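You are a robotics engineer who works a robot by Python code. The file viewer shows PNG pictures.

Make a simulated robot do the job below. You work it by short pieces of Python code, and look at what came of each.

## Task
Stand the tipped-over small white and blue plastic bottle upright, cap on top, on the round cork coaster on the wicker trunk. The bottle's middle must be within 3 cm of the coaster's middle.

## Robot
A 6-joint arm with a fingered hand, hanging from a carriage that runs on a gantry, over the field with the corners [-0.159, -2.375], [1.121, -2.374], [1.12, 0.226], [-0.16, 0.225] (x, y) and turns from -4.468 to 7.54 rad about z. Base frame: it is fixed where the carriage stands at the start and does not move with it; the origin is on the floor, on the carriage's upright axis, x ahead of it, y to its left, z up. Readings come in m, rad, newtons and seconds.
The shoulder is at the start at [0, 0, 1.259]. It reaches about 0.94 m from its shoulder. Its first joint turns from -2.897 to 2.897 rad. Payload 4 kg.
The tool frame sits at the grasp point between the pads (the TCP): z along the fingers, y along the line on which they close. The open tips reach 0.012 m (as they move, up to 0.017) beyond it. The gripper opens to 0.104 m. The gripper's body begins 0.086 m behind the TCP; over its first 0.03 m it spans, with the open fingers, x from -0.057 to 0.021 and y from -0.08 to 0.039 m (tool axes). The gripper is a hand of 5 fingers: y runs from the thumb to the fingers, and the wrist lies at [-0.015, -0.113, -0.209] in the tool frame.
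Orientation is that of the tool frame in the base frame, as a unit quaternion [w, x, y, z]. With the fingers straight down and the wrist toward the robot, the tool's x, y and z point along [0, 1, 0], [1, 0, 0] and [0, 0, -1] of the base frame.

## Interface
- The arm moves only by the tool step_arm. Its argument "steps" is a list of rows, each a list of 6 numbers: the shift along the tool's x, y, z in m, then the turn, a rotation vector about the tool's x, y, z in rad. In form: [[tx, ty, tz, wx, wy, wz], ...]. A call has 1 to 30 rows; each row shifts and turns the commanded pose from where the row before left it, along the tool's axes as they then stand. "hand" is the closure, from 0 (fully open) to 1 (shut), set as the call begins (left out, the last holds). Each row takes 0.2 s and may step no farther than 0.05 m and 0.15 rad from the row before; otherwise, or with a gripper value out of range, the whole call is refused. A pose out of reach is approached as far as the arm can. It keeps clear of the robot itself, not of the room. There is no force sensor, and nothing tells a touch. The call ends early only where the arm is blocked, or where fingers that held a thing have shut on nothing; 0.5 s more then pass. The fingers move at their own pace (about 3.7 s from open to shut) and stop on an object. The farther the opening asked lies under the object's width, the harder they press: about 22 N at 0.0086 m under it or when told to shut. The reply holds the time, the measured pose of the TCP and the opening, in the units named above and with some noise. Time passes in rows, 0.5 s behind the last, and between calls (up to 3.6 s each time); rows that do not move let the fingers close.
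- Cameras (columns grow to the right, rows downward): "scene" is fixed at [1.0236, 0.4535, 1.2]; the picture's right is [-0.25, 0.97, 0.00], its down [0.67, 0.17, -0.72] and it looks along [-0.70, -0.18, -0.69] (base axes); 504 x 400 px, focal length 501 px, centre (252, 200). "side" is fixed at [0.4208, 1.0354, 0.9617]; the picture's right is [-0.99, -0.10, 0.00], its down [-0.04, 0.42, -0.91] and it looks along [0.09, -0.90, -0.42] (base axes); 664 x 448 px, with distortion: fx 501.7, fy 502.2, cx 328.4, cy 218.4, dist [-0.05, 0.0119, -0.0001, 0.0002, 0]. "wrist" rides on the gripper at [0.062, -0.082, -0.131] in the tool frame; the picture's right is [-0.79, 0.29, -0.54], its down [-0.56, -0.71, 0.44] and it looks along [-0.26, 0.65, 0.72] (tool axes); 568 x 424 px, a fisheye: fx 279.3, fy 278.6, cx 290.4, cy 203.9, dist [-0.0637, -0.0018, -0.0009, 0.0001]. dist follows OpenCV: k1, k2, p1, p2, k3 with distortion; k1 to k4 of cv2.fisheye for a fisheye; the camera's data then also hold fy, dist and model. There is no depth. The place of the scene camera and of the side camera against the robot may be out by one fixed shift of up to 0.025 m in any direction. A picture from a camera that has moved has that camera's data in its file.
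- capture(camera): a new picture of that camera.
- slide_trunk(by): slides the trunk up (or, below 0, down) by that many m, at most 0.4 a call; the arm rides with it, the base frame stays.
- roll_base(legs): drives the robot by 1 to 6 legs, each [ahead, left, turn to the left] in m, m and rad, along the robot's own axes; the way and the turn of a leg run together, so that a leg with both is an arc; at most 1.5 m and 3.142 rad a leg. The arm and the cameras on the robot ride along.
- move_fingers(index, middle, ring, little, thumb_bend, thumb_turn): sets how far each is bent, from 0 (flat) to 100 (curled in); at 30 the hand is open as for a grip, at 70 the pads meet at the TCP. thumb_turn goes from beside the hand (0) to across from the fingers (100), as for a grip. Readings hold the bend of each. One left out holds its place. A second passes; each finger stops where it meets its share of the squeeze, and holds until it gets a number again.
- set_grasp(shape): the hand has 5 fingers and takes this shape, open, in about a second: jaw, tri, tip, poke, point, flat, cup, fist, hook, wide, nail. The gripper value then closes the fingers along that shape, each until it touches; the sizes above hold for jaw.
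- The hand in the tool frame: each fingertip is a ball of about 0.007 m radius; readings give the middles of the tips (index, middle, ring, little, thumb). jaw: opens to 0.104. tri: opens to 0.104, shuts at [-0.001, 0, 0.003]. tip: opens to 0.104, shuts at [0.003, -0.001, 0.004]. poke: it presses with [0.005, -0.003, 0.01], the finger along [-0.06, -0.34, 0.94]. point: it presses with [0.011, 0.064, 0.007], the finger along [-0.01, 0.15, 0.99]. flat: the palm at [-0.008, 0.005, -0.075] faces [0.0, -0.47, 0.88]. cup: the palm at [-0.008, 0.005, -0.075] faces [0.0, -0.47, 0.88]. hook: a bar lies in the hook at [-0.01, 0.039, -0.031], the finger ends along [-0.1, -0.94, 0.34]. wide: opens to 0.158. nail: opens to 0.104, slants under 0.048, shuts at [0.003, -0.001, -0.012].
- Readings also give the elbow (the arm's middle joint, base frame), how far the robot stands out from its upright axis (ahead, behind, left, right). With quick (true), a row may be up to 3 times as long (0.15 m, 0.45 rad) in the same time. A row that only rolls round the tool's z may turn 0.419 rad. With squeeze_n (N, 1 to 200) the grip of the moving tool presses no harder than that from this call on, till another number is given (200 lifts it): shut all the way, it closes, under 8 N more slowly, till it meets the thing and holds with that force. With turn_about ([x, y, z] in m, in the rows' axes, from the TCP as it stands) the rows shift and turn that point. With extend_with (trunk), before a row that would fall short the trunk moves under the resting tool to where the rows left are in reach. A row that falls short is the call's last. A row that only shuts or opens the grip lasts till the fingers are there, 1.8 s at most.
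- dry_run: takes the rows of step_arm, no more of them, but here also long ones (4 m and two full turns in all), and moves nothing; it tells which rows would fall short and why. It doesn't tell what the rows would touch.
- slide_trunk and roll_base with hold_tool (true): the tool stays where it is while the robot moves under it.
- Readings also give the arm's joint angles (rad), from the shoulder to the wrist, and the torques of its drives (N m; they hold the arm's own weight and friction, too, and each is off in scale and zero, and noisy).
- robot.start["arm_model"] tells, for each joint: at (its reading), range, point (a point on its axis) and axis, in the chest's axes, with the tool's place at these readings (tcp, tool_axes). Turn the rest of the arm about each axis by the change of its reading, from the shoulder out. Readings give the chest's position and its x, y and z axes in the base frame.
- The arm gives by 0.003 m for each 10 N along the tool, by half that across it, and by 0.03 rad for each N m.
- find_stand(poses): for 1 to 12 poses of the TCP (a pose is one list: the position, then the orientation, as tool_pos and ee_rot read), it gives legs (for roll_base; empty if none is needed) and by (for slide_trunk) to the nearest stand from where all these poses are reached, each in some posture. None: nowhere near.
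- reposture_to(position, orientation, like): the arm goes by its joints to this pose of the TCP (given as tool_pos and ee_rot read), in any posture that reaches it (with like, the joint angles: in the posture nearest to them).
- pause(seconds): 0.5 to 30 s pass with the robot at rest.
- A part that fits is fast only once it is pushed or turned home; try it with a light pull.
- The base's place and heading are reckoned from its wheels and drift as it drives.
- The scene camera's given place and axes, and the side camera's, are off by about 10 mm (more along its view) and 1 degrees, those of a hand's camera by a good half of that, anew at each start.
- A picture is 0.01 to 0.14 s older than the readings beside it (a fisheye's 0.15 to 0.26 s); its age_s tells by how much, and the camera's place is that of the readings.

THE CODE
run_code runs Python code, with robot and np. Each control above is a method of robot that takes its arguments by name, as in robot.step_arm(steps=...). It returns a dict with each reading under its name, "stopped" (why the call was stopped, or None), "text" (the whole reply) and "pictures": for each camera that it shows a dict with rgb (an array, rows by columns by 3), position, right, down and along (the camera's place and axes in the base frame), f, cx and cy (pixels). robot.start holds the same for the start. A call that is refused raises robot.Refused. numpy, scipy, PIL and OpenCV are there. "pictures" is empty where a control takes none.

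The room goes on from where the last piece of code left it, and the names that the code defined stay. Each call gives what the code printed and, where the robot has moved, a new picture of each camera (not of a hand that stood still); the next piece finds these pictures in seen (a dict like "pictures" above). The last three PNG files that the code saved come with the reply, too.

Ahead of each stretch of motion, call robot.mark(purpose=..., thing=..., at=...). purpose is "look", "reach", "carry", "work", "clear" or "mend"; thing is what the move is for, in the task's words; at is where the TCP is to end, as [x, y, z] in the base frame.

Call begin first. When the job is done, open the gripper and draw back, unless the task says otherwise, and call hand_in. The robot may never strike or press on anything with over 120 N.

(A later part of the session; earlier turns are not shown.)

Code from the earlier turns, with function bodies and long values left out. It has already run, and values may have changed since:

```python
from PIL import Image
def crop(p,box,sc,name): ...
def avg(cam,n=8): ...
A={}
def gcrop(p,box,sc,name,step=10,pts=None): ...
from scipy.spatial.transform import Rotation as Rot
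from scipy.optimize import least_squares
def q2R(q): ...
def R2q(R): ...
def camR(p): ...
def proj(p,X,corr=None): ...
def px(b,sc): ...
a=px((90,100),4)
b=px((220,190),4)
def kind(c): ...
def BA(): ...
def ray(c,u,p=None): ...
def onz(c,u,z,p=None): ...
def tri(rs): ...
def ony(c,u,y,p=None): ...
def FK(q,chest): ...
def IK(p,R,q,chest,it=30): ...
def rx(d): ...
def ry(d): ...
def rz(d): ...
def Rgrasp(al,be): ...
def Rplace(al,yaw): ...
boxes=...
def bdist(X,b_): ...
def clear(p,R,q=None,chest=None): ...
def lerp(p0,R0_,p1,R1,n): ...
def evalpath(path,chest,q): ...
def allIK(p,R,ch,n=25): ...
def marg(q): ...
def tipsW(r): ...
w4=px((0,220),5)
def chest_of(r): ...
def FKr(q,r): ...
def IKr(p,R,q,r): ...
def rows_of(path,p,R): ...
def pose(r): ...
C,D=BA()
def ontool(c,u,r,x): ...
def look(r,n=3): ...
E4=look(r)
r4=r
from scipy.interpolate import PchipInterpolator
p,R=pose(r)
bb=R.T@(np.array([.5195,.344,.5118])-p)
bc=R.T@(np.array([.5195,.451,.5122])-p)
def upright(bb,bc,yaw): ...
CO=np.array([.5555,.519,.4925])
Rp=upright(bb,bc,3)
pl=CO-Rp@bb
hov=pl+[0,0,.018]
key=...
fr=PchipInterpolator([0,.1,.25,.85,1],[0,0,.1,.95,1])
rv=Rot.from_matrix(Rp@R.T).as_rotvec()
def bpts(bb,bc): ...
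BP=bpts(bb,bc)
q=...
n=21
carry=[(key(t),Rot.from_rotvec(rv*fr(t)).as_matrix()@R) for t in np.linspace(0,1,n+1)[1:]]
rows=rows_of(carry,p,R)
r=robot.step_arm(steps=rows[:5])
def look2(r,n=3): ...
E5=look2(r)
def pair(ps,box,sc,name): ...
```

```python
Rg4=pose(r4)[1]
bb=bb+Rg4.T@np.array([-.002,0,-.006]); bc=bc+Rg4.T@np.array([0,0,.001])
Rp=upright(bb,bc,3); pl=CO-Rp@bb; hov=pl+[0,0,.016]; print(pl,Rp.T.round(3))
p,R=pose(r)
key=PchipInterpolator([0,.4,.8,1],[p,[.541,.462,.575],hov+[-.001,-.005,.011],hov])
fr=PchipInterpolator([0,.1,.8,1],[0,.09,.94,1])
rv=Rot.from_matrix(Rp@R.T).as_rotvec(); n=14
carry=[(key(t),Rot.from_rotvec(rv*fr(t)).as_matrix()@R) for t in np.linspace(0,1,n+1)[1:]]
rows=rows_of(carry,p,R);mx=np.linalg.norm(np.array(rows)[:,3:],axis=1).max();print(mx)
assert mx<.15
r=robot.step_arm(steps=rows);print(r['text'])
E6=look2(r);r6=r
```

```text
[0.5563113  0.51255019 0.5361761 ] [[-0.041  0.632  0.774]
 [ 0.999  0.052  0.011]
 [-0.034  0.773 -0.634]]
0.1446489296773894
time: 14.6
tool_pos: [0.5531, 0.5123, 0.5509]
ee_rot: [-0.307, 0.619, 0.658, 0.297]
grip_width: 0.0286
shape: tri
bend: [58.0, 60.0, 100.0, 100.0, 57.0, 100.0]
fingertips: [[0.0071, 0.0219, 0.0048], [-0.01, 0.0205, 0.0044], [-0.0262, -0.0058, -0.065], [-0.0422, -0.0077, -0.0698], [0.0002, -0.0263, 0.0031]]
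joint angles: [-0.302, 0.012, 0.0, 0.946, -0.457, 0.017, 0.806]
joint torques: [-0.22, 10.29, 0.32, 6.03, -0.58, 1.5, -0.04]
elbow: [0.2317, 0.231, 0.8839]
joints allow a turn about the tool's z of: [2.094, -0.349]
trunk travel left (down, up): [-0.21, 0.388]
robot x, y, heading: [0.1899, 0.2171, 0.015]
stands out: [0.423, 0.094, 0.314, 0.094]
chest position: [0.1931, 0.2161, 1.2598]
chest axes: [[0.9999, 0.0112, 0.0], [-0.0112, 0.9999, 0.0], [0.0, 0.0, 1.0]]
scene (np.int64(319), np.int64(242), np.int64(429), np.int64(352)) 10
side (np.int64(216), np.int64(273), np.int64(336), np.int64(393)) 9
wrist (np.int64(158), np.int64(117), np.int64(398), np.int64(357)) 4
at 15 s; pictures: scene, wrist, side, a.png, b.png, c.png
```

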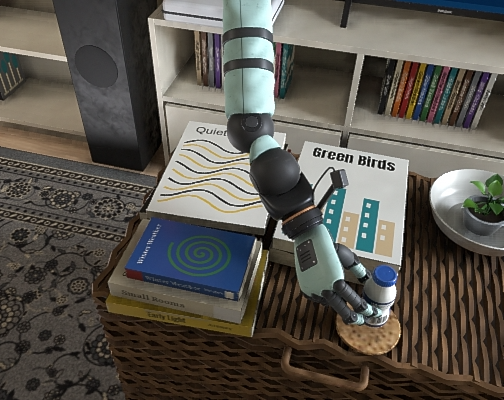

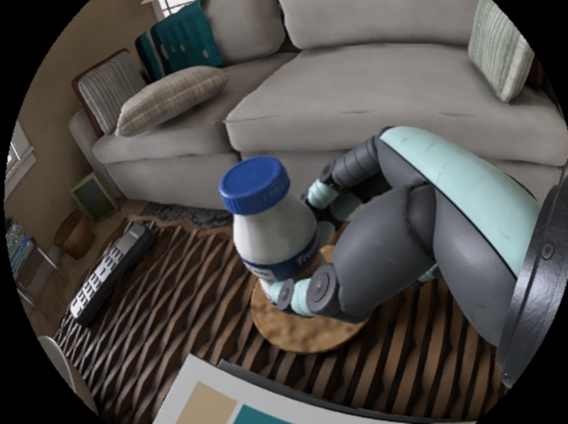

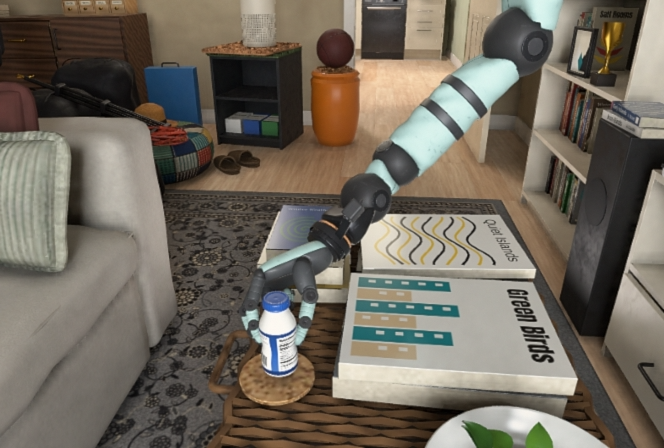

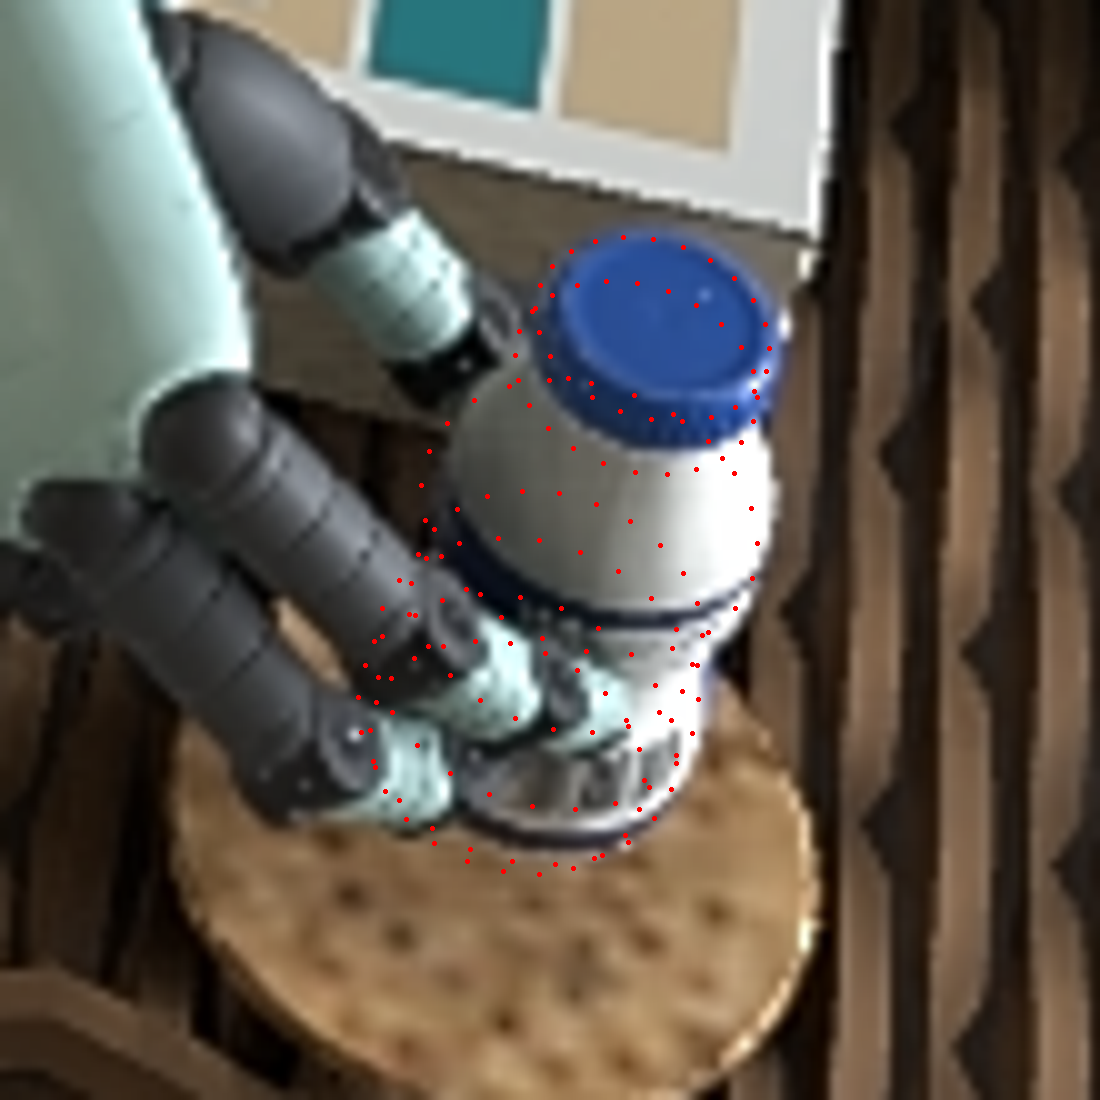

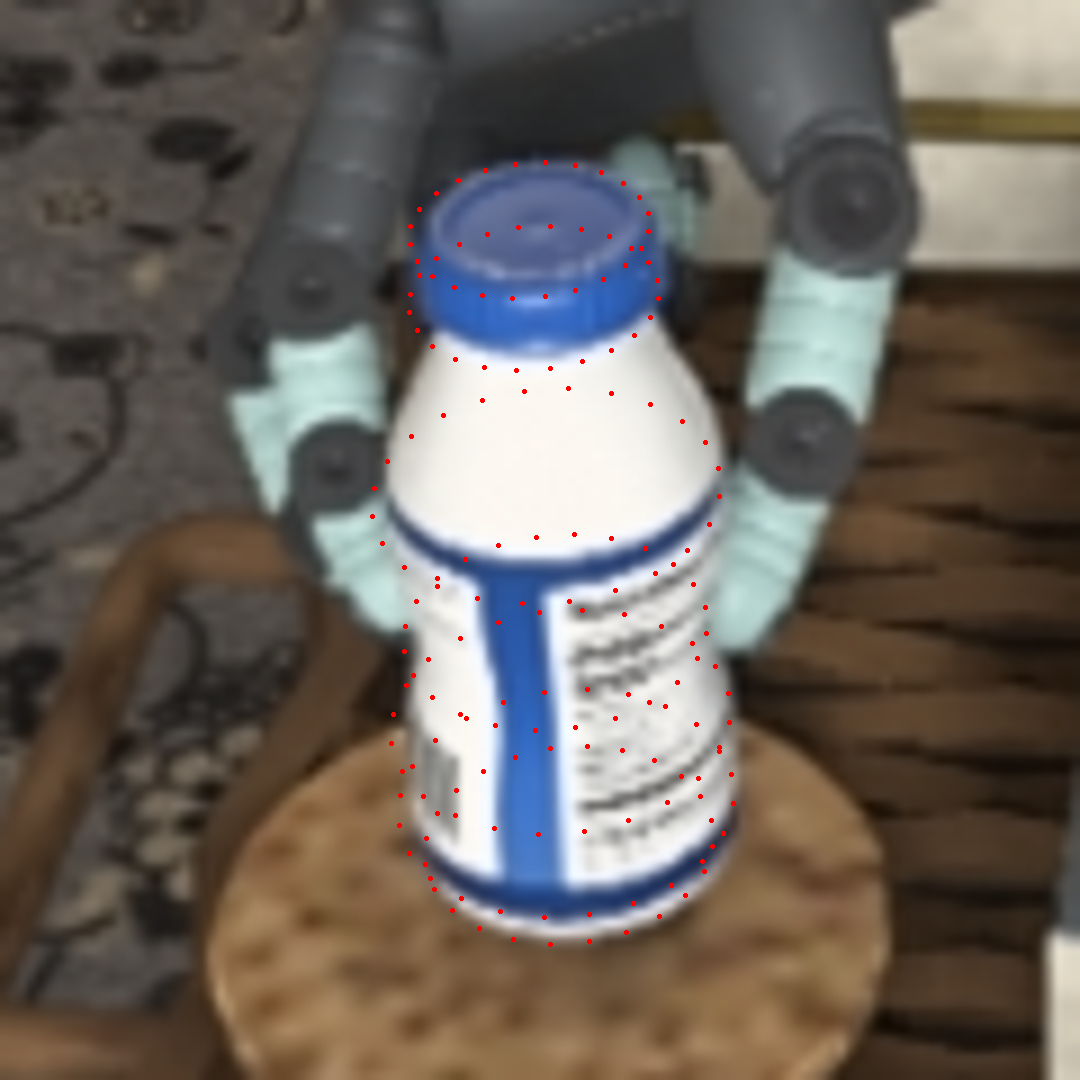

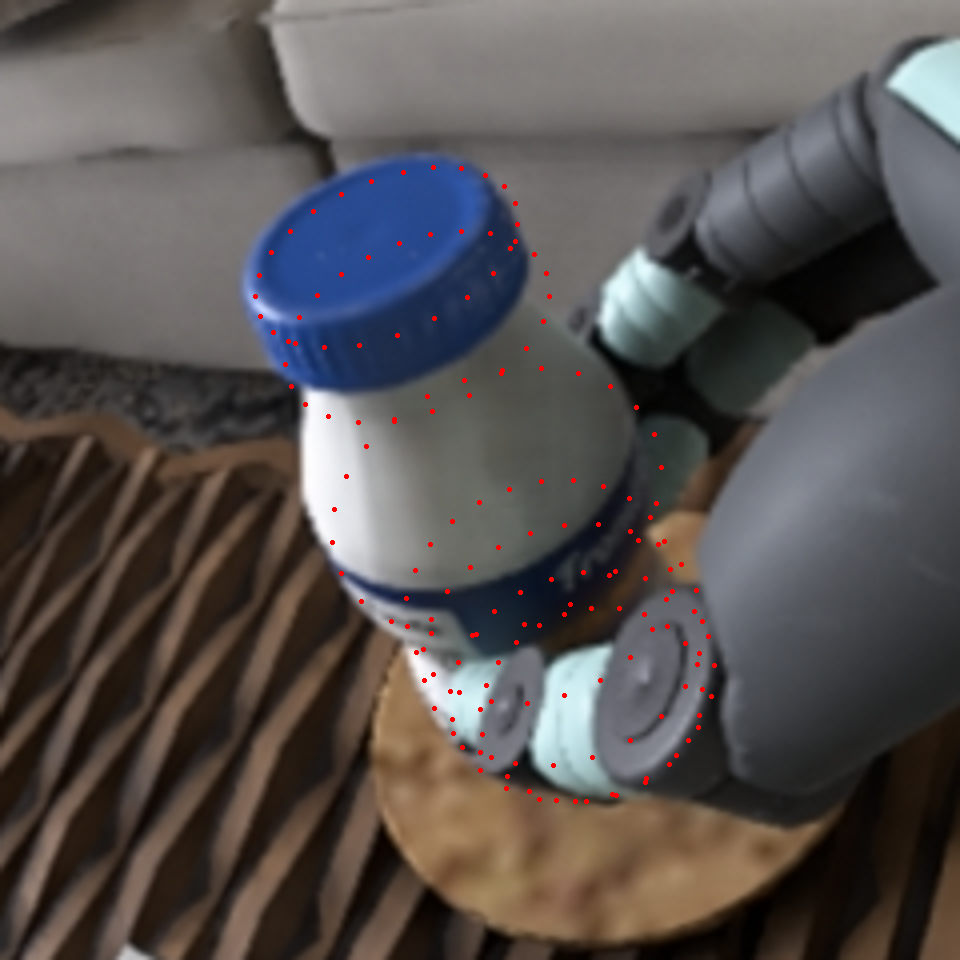

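```python
p,R=pose(r); print('model',p+R@bb,p+R@bc)
a6=px((319,242),10);b6=px((216,273),9)
print('cap',tri([ray('scene',a6(660,313)),ray('side',b6(539,227))]))
pts={'scene':[a6(*u) for u in[(660,228),(785,340),(540,310),(777,510),(752,610),(440,480),(703,745),(655,825),(560,853),(480,835)]],
'side':[b6(*u) for u in[(540,160),(416,260),(665,260),(540,356),(385,490),(727,480),(405,780),(740,770),(450,898),(570,936),(690,895)]]}
from scipy.spatial import ConvexHull
ringid={'scene':['c','c','c','s','s','s','b','b','b','b'],'side':['c','c','c','c','s','s','b','b','b','b','b']}
rings={'c':[(.097,.017),(.105,.017),(.107,.0155)],'s':[(.058,.0243),(.066,.0243)],'b':[(0,.021),(.008,.0243),(.023,.0243)]}
def fitb(pts,ringid,x0,Ex):
    def f(x):
        ax=np.r_[x[3:5],1];ax/=np.linalg.norm(ax);u=np.cross(ax,[0,1,0]);u/=np.linalg.norm(u);v=np.cross(ax,u);out=[]
        for c in pts:
            for U,k in zip(pts[c],ringid[c]):
                W=np.array([x[:3]+ax*h+rr*(np.cos(t)*u+np.sin(t)*v) for h,rr in rings[k] for t in np.linspace(0,2*np.pi,60)])
                H=ConvexHull(proj(Ex[c],W,C[c])).equations; out.append((H[:,:2]@U+H[:,2]).max())
        return out
    o=least_squares(f,x0,diff_step=None,x_scale=[.001,.001,.001,.01,.01]);return o
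o=fitb(pts,ringid,np.r_[p+R@bb,0,0],E6);print(o.x.round(4),np.degrees(o.x[3:]),o.fun.round(1))
# coaster rim fit from the first pictures
cp=[('side',b(*u)) for u in[(77,752),(381,740),(245,639),(130,668),(345,675)]]+[('scene',a(*u)) for u in[(985,880),(1243,915),(1090,791),(1190,825),(1015,818)]]+[('wrist1',w4(*u)) for u in[(240,70),(124,215),(160,105),(160,345)]]
def f(x):
    return [np.linalg.norm(onz(c,u,x[2])[:2]-x[:2])-x[3] for c,u in cp]
oc=least_squares(f,[.555,.519,.493,.05]);print(oc.x.round(4),oc.fun.round(4))
```

```text
model [0.55227314 0.51869742 0.50721649] [0.55225462 0.51881884 0.61449064]
cap (array([0.55055848, 0.51960804, 0.61539645]), [0.0003, 0.0003])
[ 0.5503  0.5212  0.51    0.0031 -0.0061] [ 0.17767572 -0.34910925] [-0.5 -0.5 -0.2 -0.5  0.4 -0.5  0.1  0.3 -0.4 -0.5 -0.3 -0.3 -0.2  0.2 -0.8 -0.4 -0.2 -0.4  0.1 -0.6 -0.3]
[0.5561 0.5191 0.4939 0.0498] [-0.0005  0.0011  0.      0.0008 -0.0011 -0.0002  0.0004  0.0002  0.0007 -0.0004  0.0003 -0.0018 -0.0001  0.0005]
at 15 s; pictures: none, as the robot has not moved
```

```python
p,R=pose(r)
way=[p+np.array(d) for d in[(.003,-.001,-.005),(.005,-.002,-.010),(.0055,-.002,-.0135),(.0055,-.002,-.0155),(.0055,-.002,-.017)]]
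robot.mark(purpose="carry",thing="small white and blue plastic bottle",at=[float(v) for v in way[-1]])
r=robot.step_arm(steps=rows_of([(x,R) for x in way],p,R));print(r['text'])
ax=np.r_[o.x[3:5],1]; bb=R.T@(o.x[:3]-p); bc=R.T@(o.x[:3]+.107*ax-p)
E7=look2(r);r7=r
pair([E6['wrist'],E7['wrist']],(205,145,385,365),4,'c.png')
pair([E6['side'],E7['side']],(230,285,325,410),8,'b.png')
```

```text
time: 15.9
tool_pos: [0.5611, 0.5117, 0.5358]
ee_rot: [-0.307, 0.619, 0.659, 0.298]
grip_width: 0.0303
shape: tri
bend: [58.0, 60.0, 100.0, 100.0, 57.0, 100.0]
fingertips: [[0.0078, 0.0227, 0.0035], [-0.01, 0.0205, 0.0044], [-0.027, -0.0044, -0.0654], [-0.0425, -0.0067, -0.0713], [0.0009, -0.0262, 0.0023]]
joint angles: [-0.286, 0.086, 0.0, 0.78, -0.475, 0.098, 0.754]
joint torques: [0.23, 10.24, 0.41, 4.77, -0.44, 0.91, -0.12]
elbow: [0.2611, 0.2399, 0.8846]
joints allow a turn about the tool's z of: [2.094, -0.175]
trunk travel left (down, up): [-0.21, 0.388]
robot x, y, heading: [0.1899, 0.2171, 0.015]
stands out: [0.43, 0.094, 0.312, 0.094]
chest position: [0.1931, 0.2162, 1.2599]
chest axes: [[0.9999, 0.0112, 0.0], [-0.0112, 0.9999, 0.0001], [0.0, -0.0001, 1.0]]
scene (np.int64(318), np.int64(250), np.int64(428), np.int64(360)) 10
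side (np.int64(212), np.int64(282), np.int64(332), np.int64(402)) 9
wrist (np.int64(151), np.int64(112), np.int64(391), np.int64(352)) 4
at 16 s; pictures: scene, wrist, side, a.png, c.png, b.png
```

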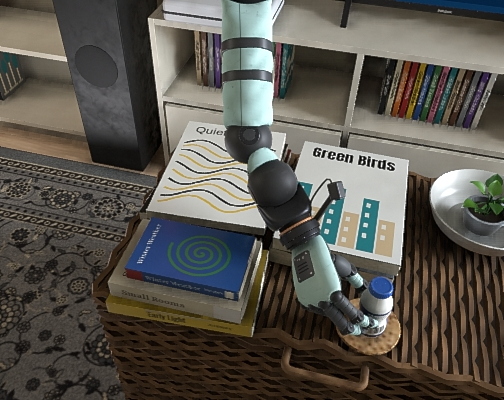

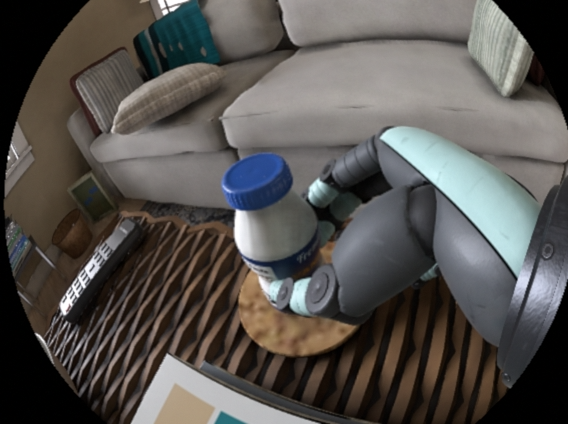

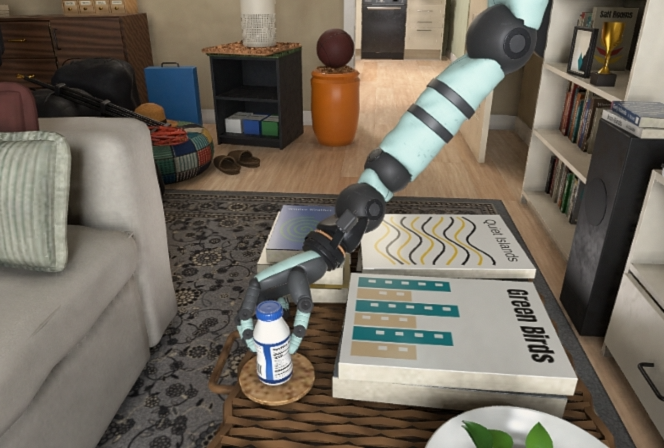

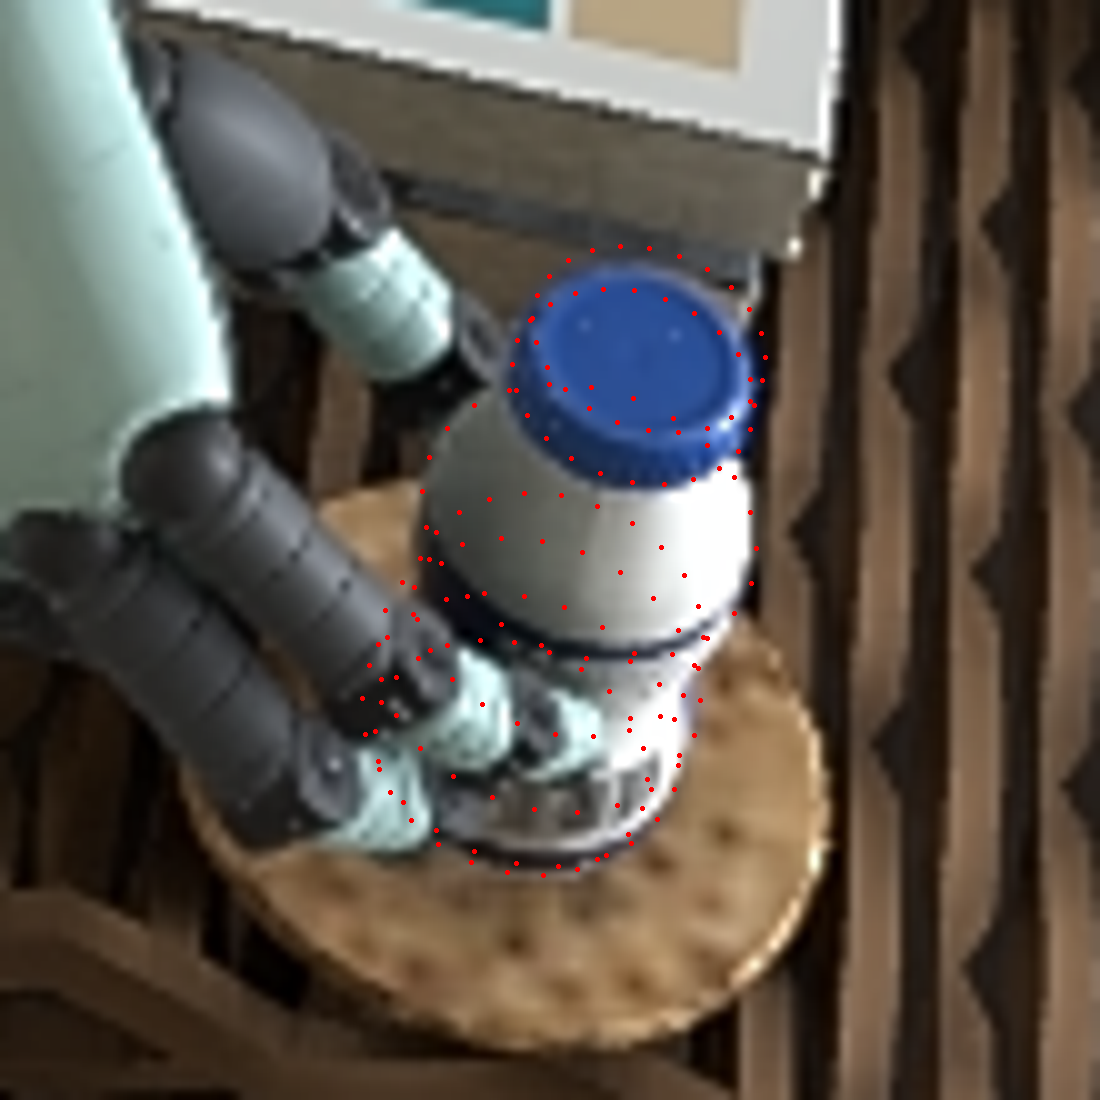

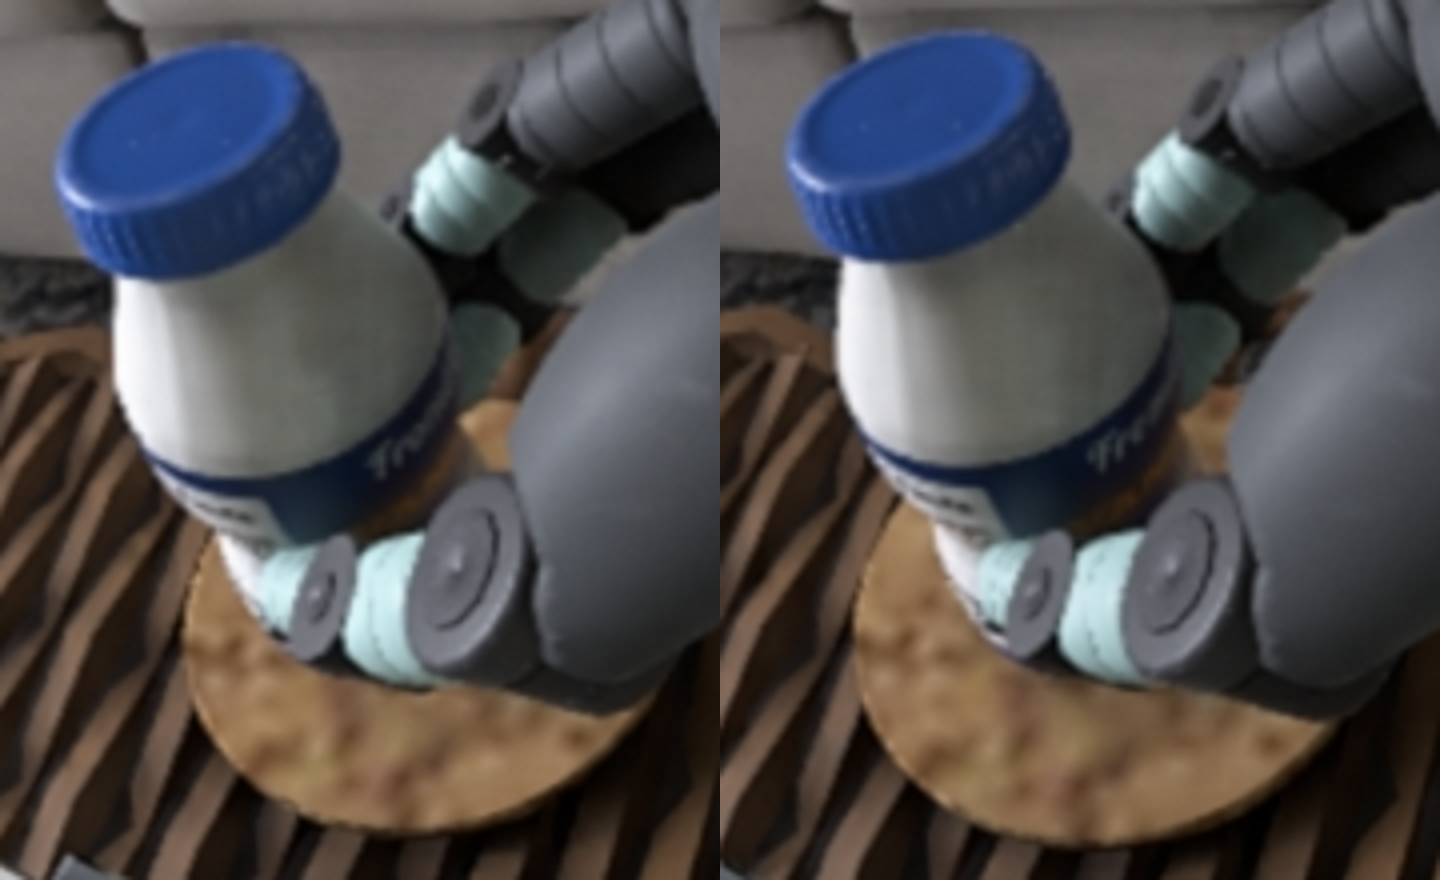

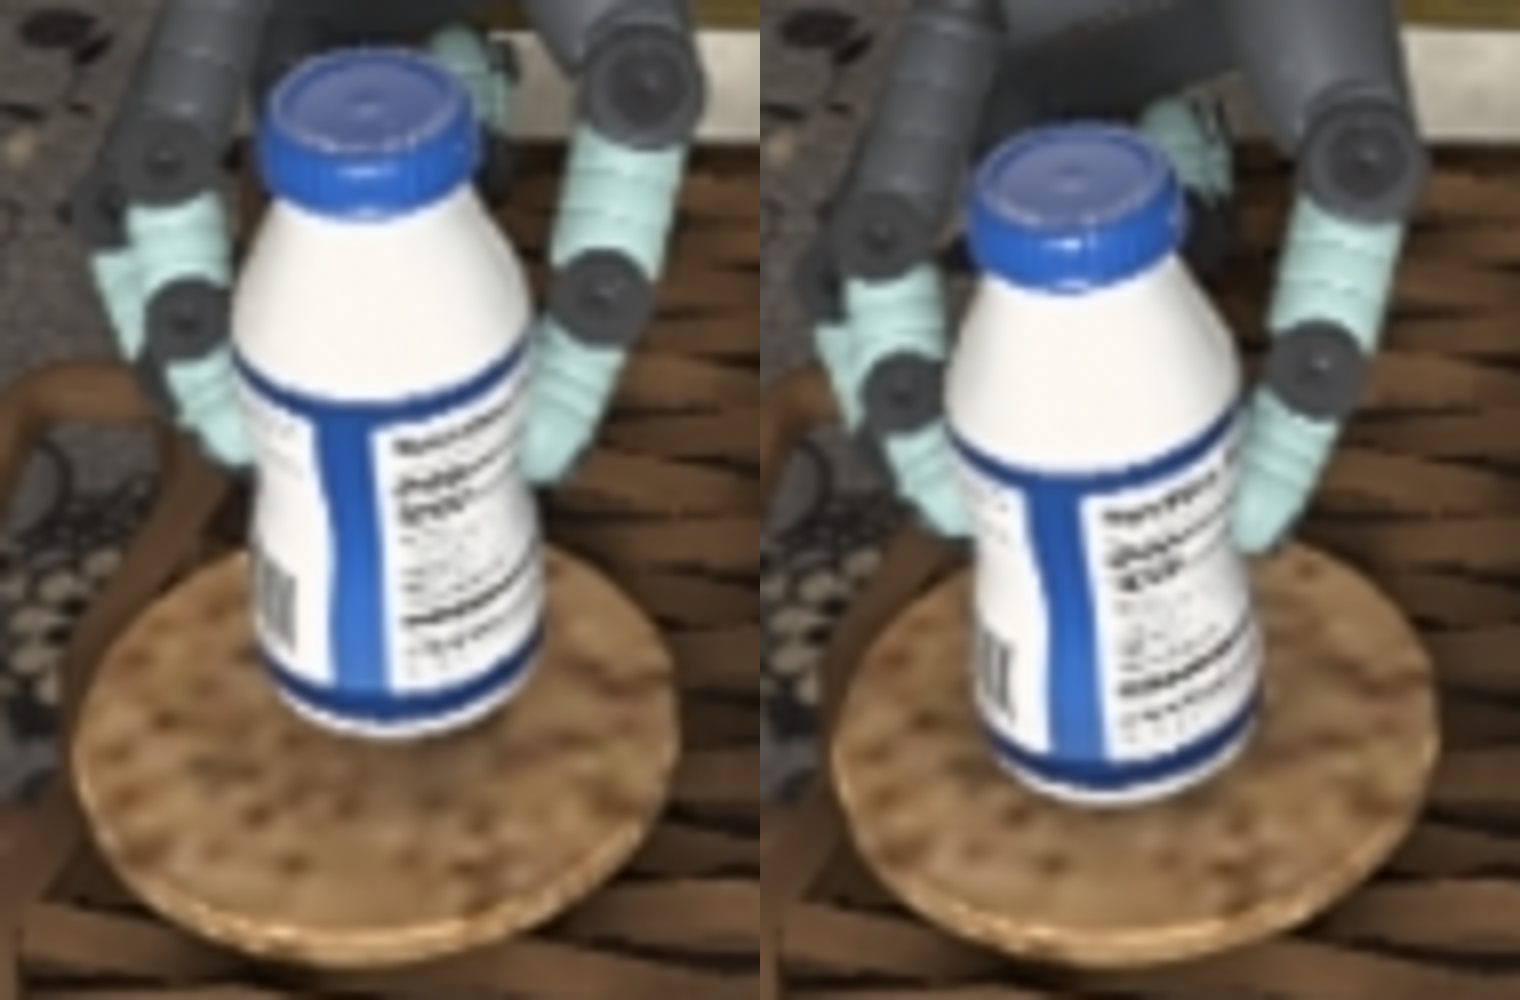

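```python
p,R=pose(r)
end=p+np.array([0,-.085,.13])
robot.mark(purpose="clear",thing="small white and blue plastic bottle",at=[float(v) for v in end])
r=robot.step_arm(steps=[[0,0,0,0,0,0]],hand=0.1);print(r['text']);print(tipsW(r))
p,R=pose(r)
key=PchipInterpolator([0,.2,.55,1],[p,p+[0,-.015,.012],p+[0,-.058,.06],end])
back=[(key(t),R) for t in np.linspace(0,1,8)[1:]]
q=np.array(r['joint angles'])
for x,Rx in back:
    q,e,sv=IKr(x,Rx,q,r);print(x.round(3),q.round(2),round(e,4),clear(x,Rx,q,chest_of(r)[0])[:2])
rows=rows_of(back,p,R);print(robot.dry_run(steps=rows)['text'])
```

```text
time: 17.9
tool_pos: [0.5593, 0.512, 0.5353]
ee_rot: [-0.308, 0.619, 0.658, 0.297]
grip_width: 0.0962
shape: tri
bend: [33.0, 34.0, 95.0, 96.0, 33.0, 98.0]
fingertips: [[0.0102, 0.0537, 0.0056], [-0.01, 0.0549, 0.0037], [-0.0266, -0.0067, -0.0555], [-0.0426, -0.0089, -0.0618], [0.0001, -0.055, 0.0028]]
joint angles: [-0.286, 0.086, 0.0, 0.777, -0.473, 0.098, 0.754]
joint torques: [-0.19, 10.61, 0.38, 5.73, -0.71, 1.3, -0.02]
elbow: [0.2607, 0.2379, 0.8887]
joints allow a turn about the tool's z of: [2.094, -0.175]
trunk travel left (down, up): [-0.21, 0.388]
robot x, y, heading: [0.1899, 0.2171, 0.015]
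stands out: [0.447, 0.094, 0.314, 0.094]
chest position: [0.1931, 0.2161, 1.2598]
chest axes: [[0.9999, 0.0112, 0.0], [-0.0112, 0.9999, 0.0], [0.0, 0.0, 1.0]]
[[0.61226033 0.52580979 0.54015627]
 [0.61440222 0.51163971 0.52574409]
 [0.55585048 0.45191694 0.54981989]
 [0.55458235 0.43680961 0.54141214]
 [0.50428058 0.51111931 0.53307783]]
[0.559 0.502 0.543] [-0.25  0.05  0.    0.86 -0.51  0.05  0.75] 0.0 [(0.028, 'little', 'trunk'), (0.034, 'w7', 'blue')]
[0.559 0.487 0.556] [-0.18  0.    0.    0.96 -0.56 -0.02  0.75] 0.0 [(0.035, 'palmlo2', 'blue'), (0.036, 'flange', 'blue')]
[0.559 0.468 0.577] [-0.09 -0.05  0.    1.1  -0.63 -0.12  0.76] 0.0 [(0.034, 'palmlo2', 'blue'), (0.037, 'palmlo', 'blue')]
[0.559 0.452 0.598] [-0.02 -0.09  0.    1.23 -0.7  -0.2   0.78] 0.0 [(0.04, 'palmlo', 'blue'), (0.042, 'knlo', 'blue')]
[0.56  0.441 0.62 ] [ 0.04 -0.12  0.    1.33 -0.76 -0.27  0.82] 0.0 [(0.052, 'knlo', 'blue'), (0.055, 'palmlo', 'blue')]
[0.56  0.432 0.642] [ 0.08 -0.15  0.    1.43 -0.82 -0.34  0.86] 0.0 [(0.062, 'little', 'blue'), (0.069, 'knlo', 'blue')]
[0.561 0.427 0.666] [ 0.11 -0.16  0.    1.53 -0.87 -0.4   0.92] 0.0 [(0.077, 'little', 'blue'), (0.091, 'knlo', 'blue')]
every row is in reach
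fingertips at the last pose, as now bent (base frame): [[0.615, 0.439, 0.67], [0.616, 0.425, 0.655], [0.558, 0.366, 0.681], [0.556, 0.351, 0.672], [0.506, 0.425, 0.663]]
at 18 s; pictures: scene, wrist, side
```

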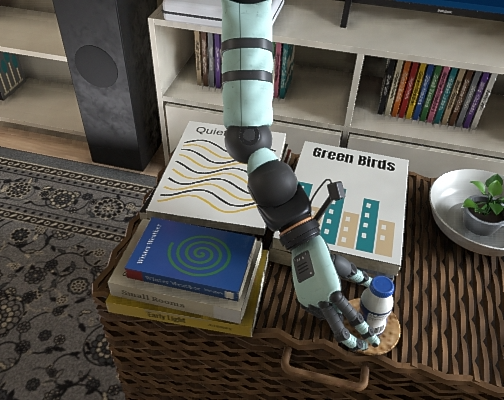

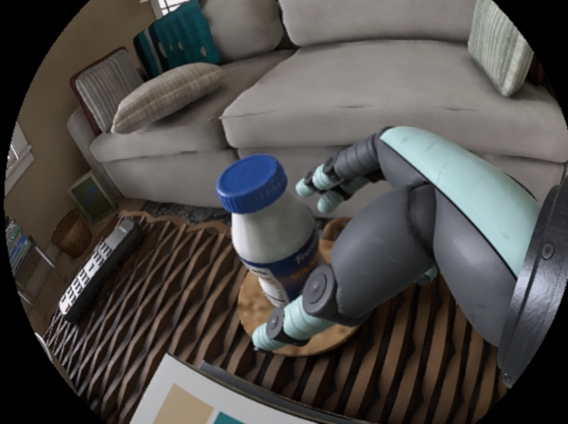

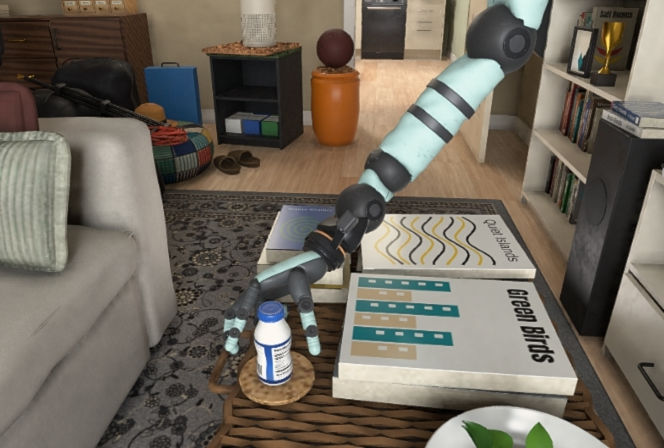

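```python
r=robot.step_arm(steps=rows,hand=0.0);print(r['text'])
F={c:avg(c,4)[0] for c in['scene','side']}
pair([A['scene'],F['scene']],(90,110,430,370),2,'a.png')
pair([F['scene']],(325,260,415,365),10,'b.png')
pair([F['side']],(230,290,325,410),9,'c.png')
```

```text
time: 19.8
tool_pos: [0.5627, 0.4271, 0.665]
ee_rot: [-0.307, 0.62, 0.659, 0.296]
grip_width: 0.1017
shape: tri
bend: [31.0, 30.0, 95.0, 96.0, 30.0, 98.0]
fingertips: [[0.0107, 0.0579, 0.0032], [-0.0102, 0.059, 0.0034], [-0.0266, -0.0067, -0.0555], [-0.0426, -0.0089, -0.0618], [-0.0001, -0.0588, 0.0017]]
joint angles: [0.113, -0.161, 0.0, 1.527, -0.871, -0.4, 0.922]
joint torques: [0.3, 7.22, 0.39, 6.64, -0.4, 1.45, -0.03]
elbow: [0.1692, 0.2174, 0.8821]
joints allow a turn about the tool's z of: [1.222, -0.873]
trunk travel left (down, up): [-0.21, 0.388]
robot x, y, heading: [0.1899, 0.2171, 0.015]
stands out: [0.449, 0.094, 0.228, 0.094]
chest position: [0.1931, 0.2162, 1.2598]
chest axes: [[0.9999, 0.0112, 0.0], [-0.0112, 0.9999, 0.0], [0.0, 0.0, 1.0]]
at 20 s; pictures: scene, wrist, side, a.png, b.png, c.png
```

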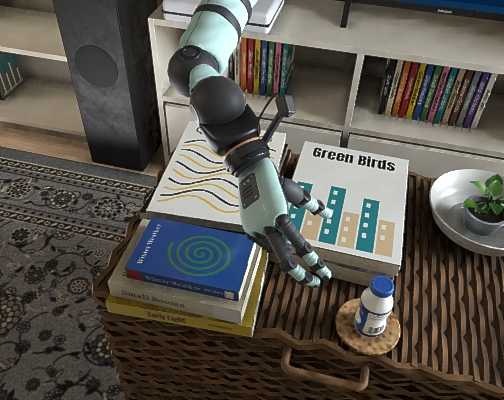

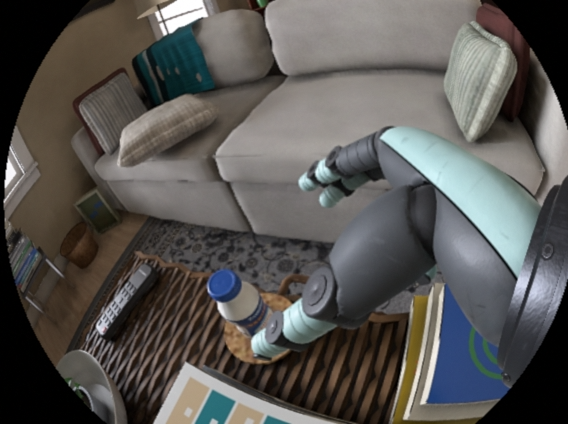

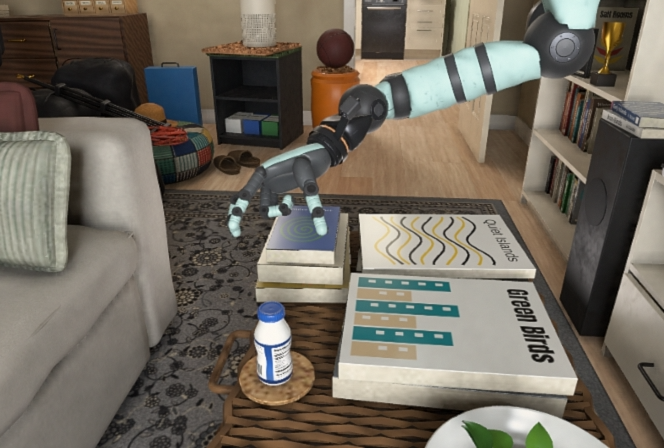

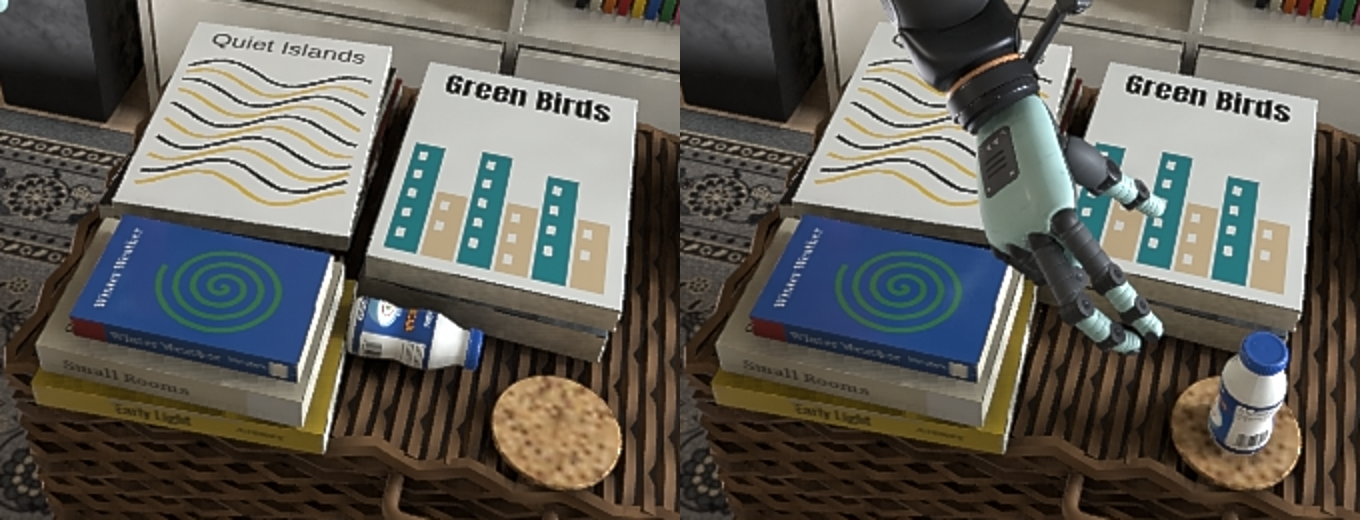

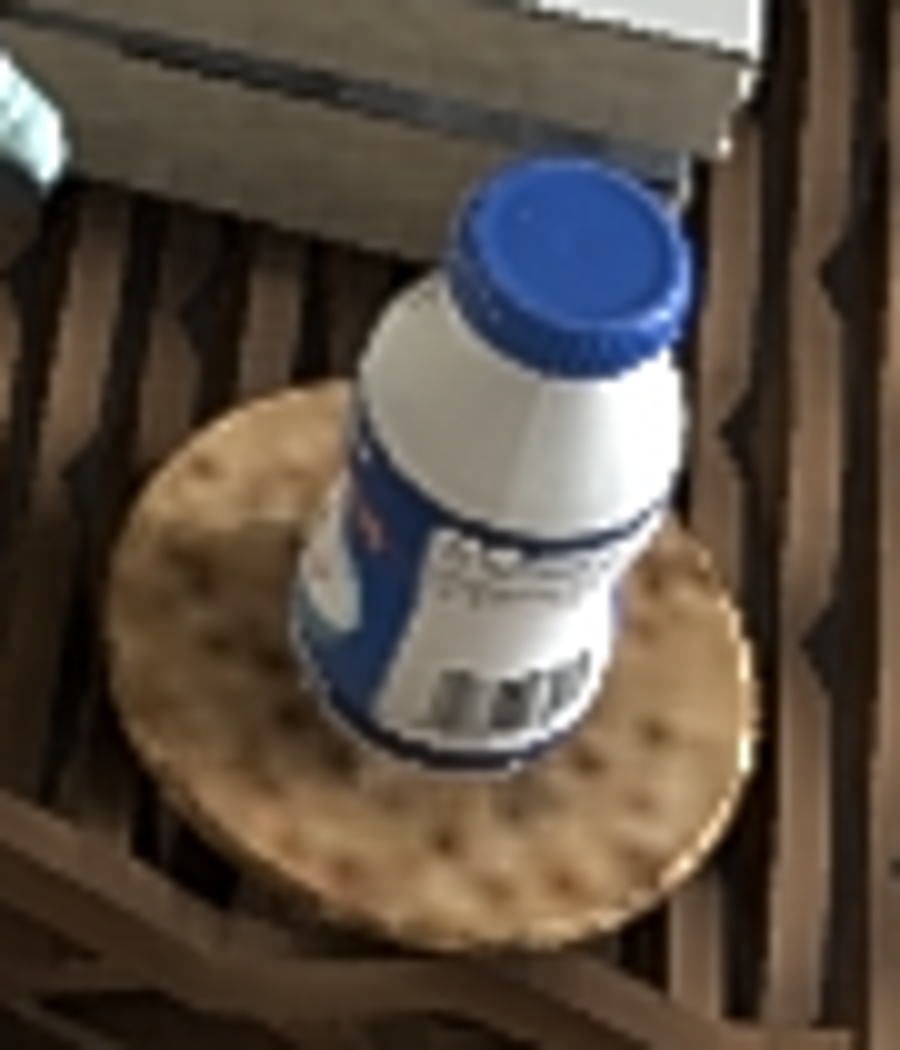

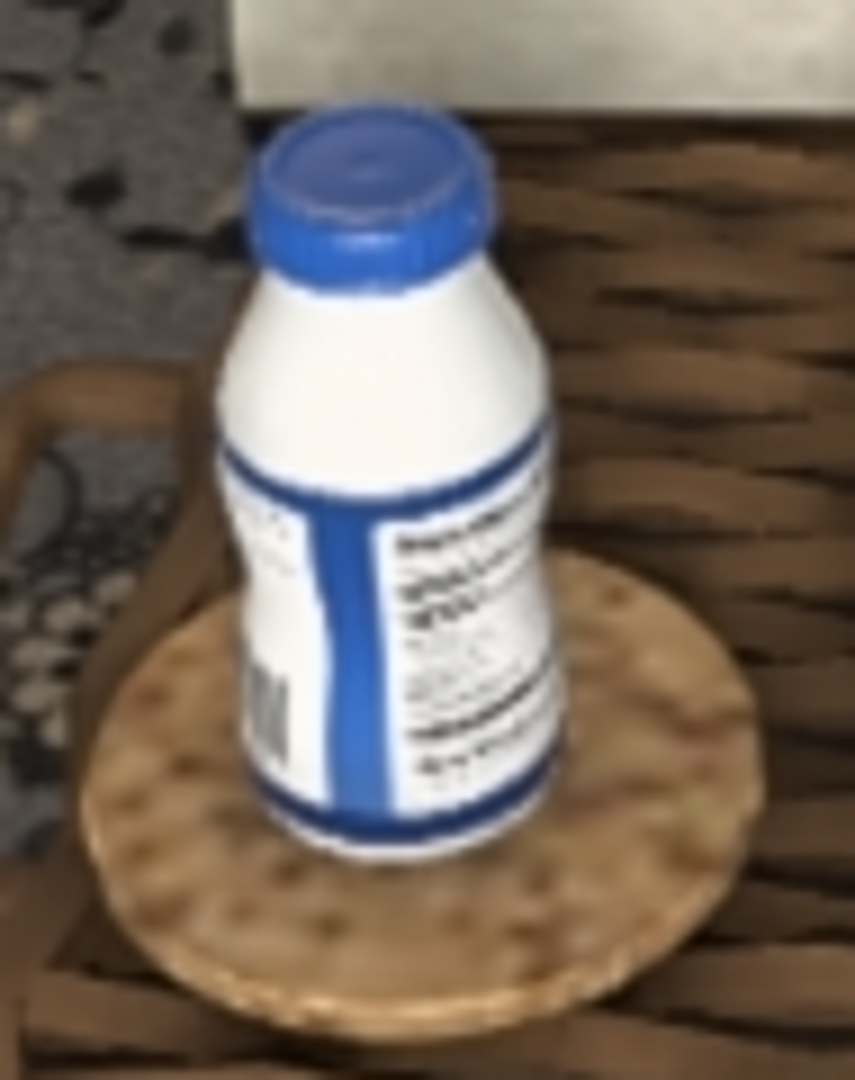

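```python
X,e=tri([ray('scene',px((325,260),10)(577,243)),ray('side',px((230,290),9)(370,167))]);print(X,e,np.linalg.norm(X[:2]-oc.x[:2]),X[2]-oc.x[2])
```

```text
[0.55758212 0.51995148 0.59973229] [0.0001, 0.0001] 0.0016579858898045613 0.10580307945766004
at 20 s; pictures: none, as the robot has not moved
```

Request:
hand_in()

```text
Handed in.
```

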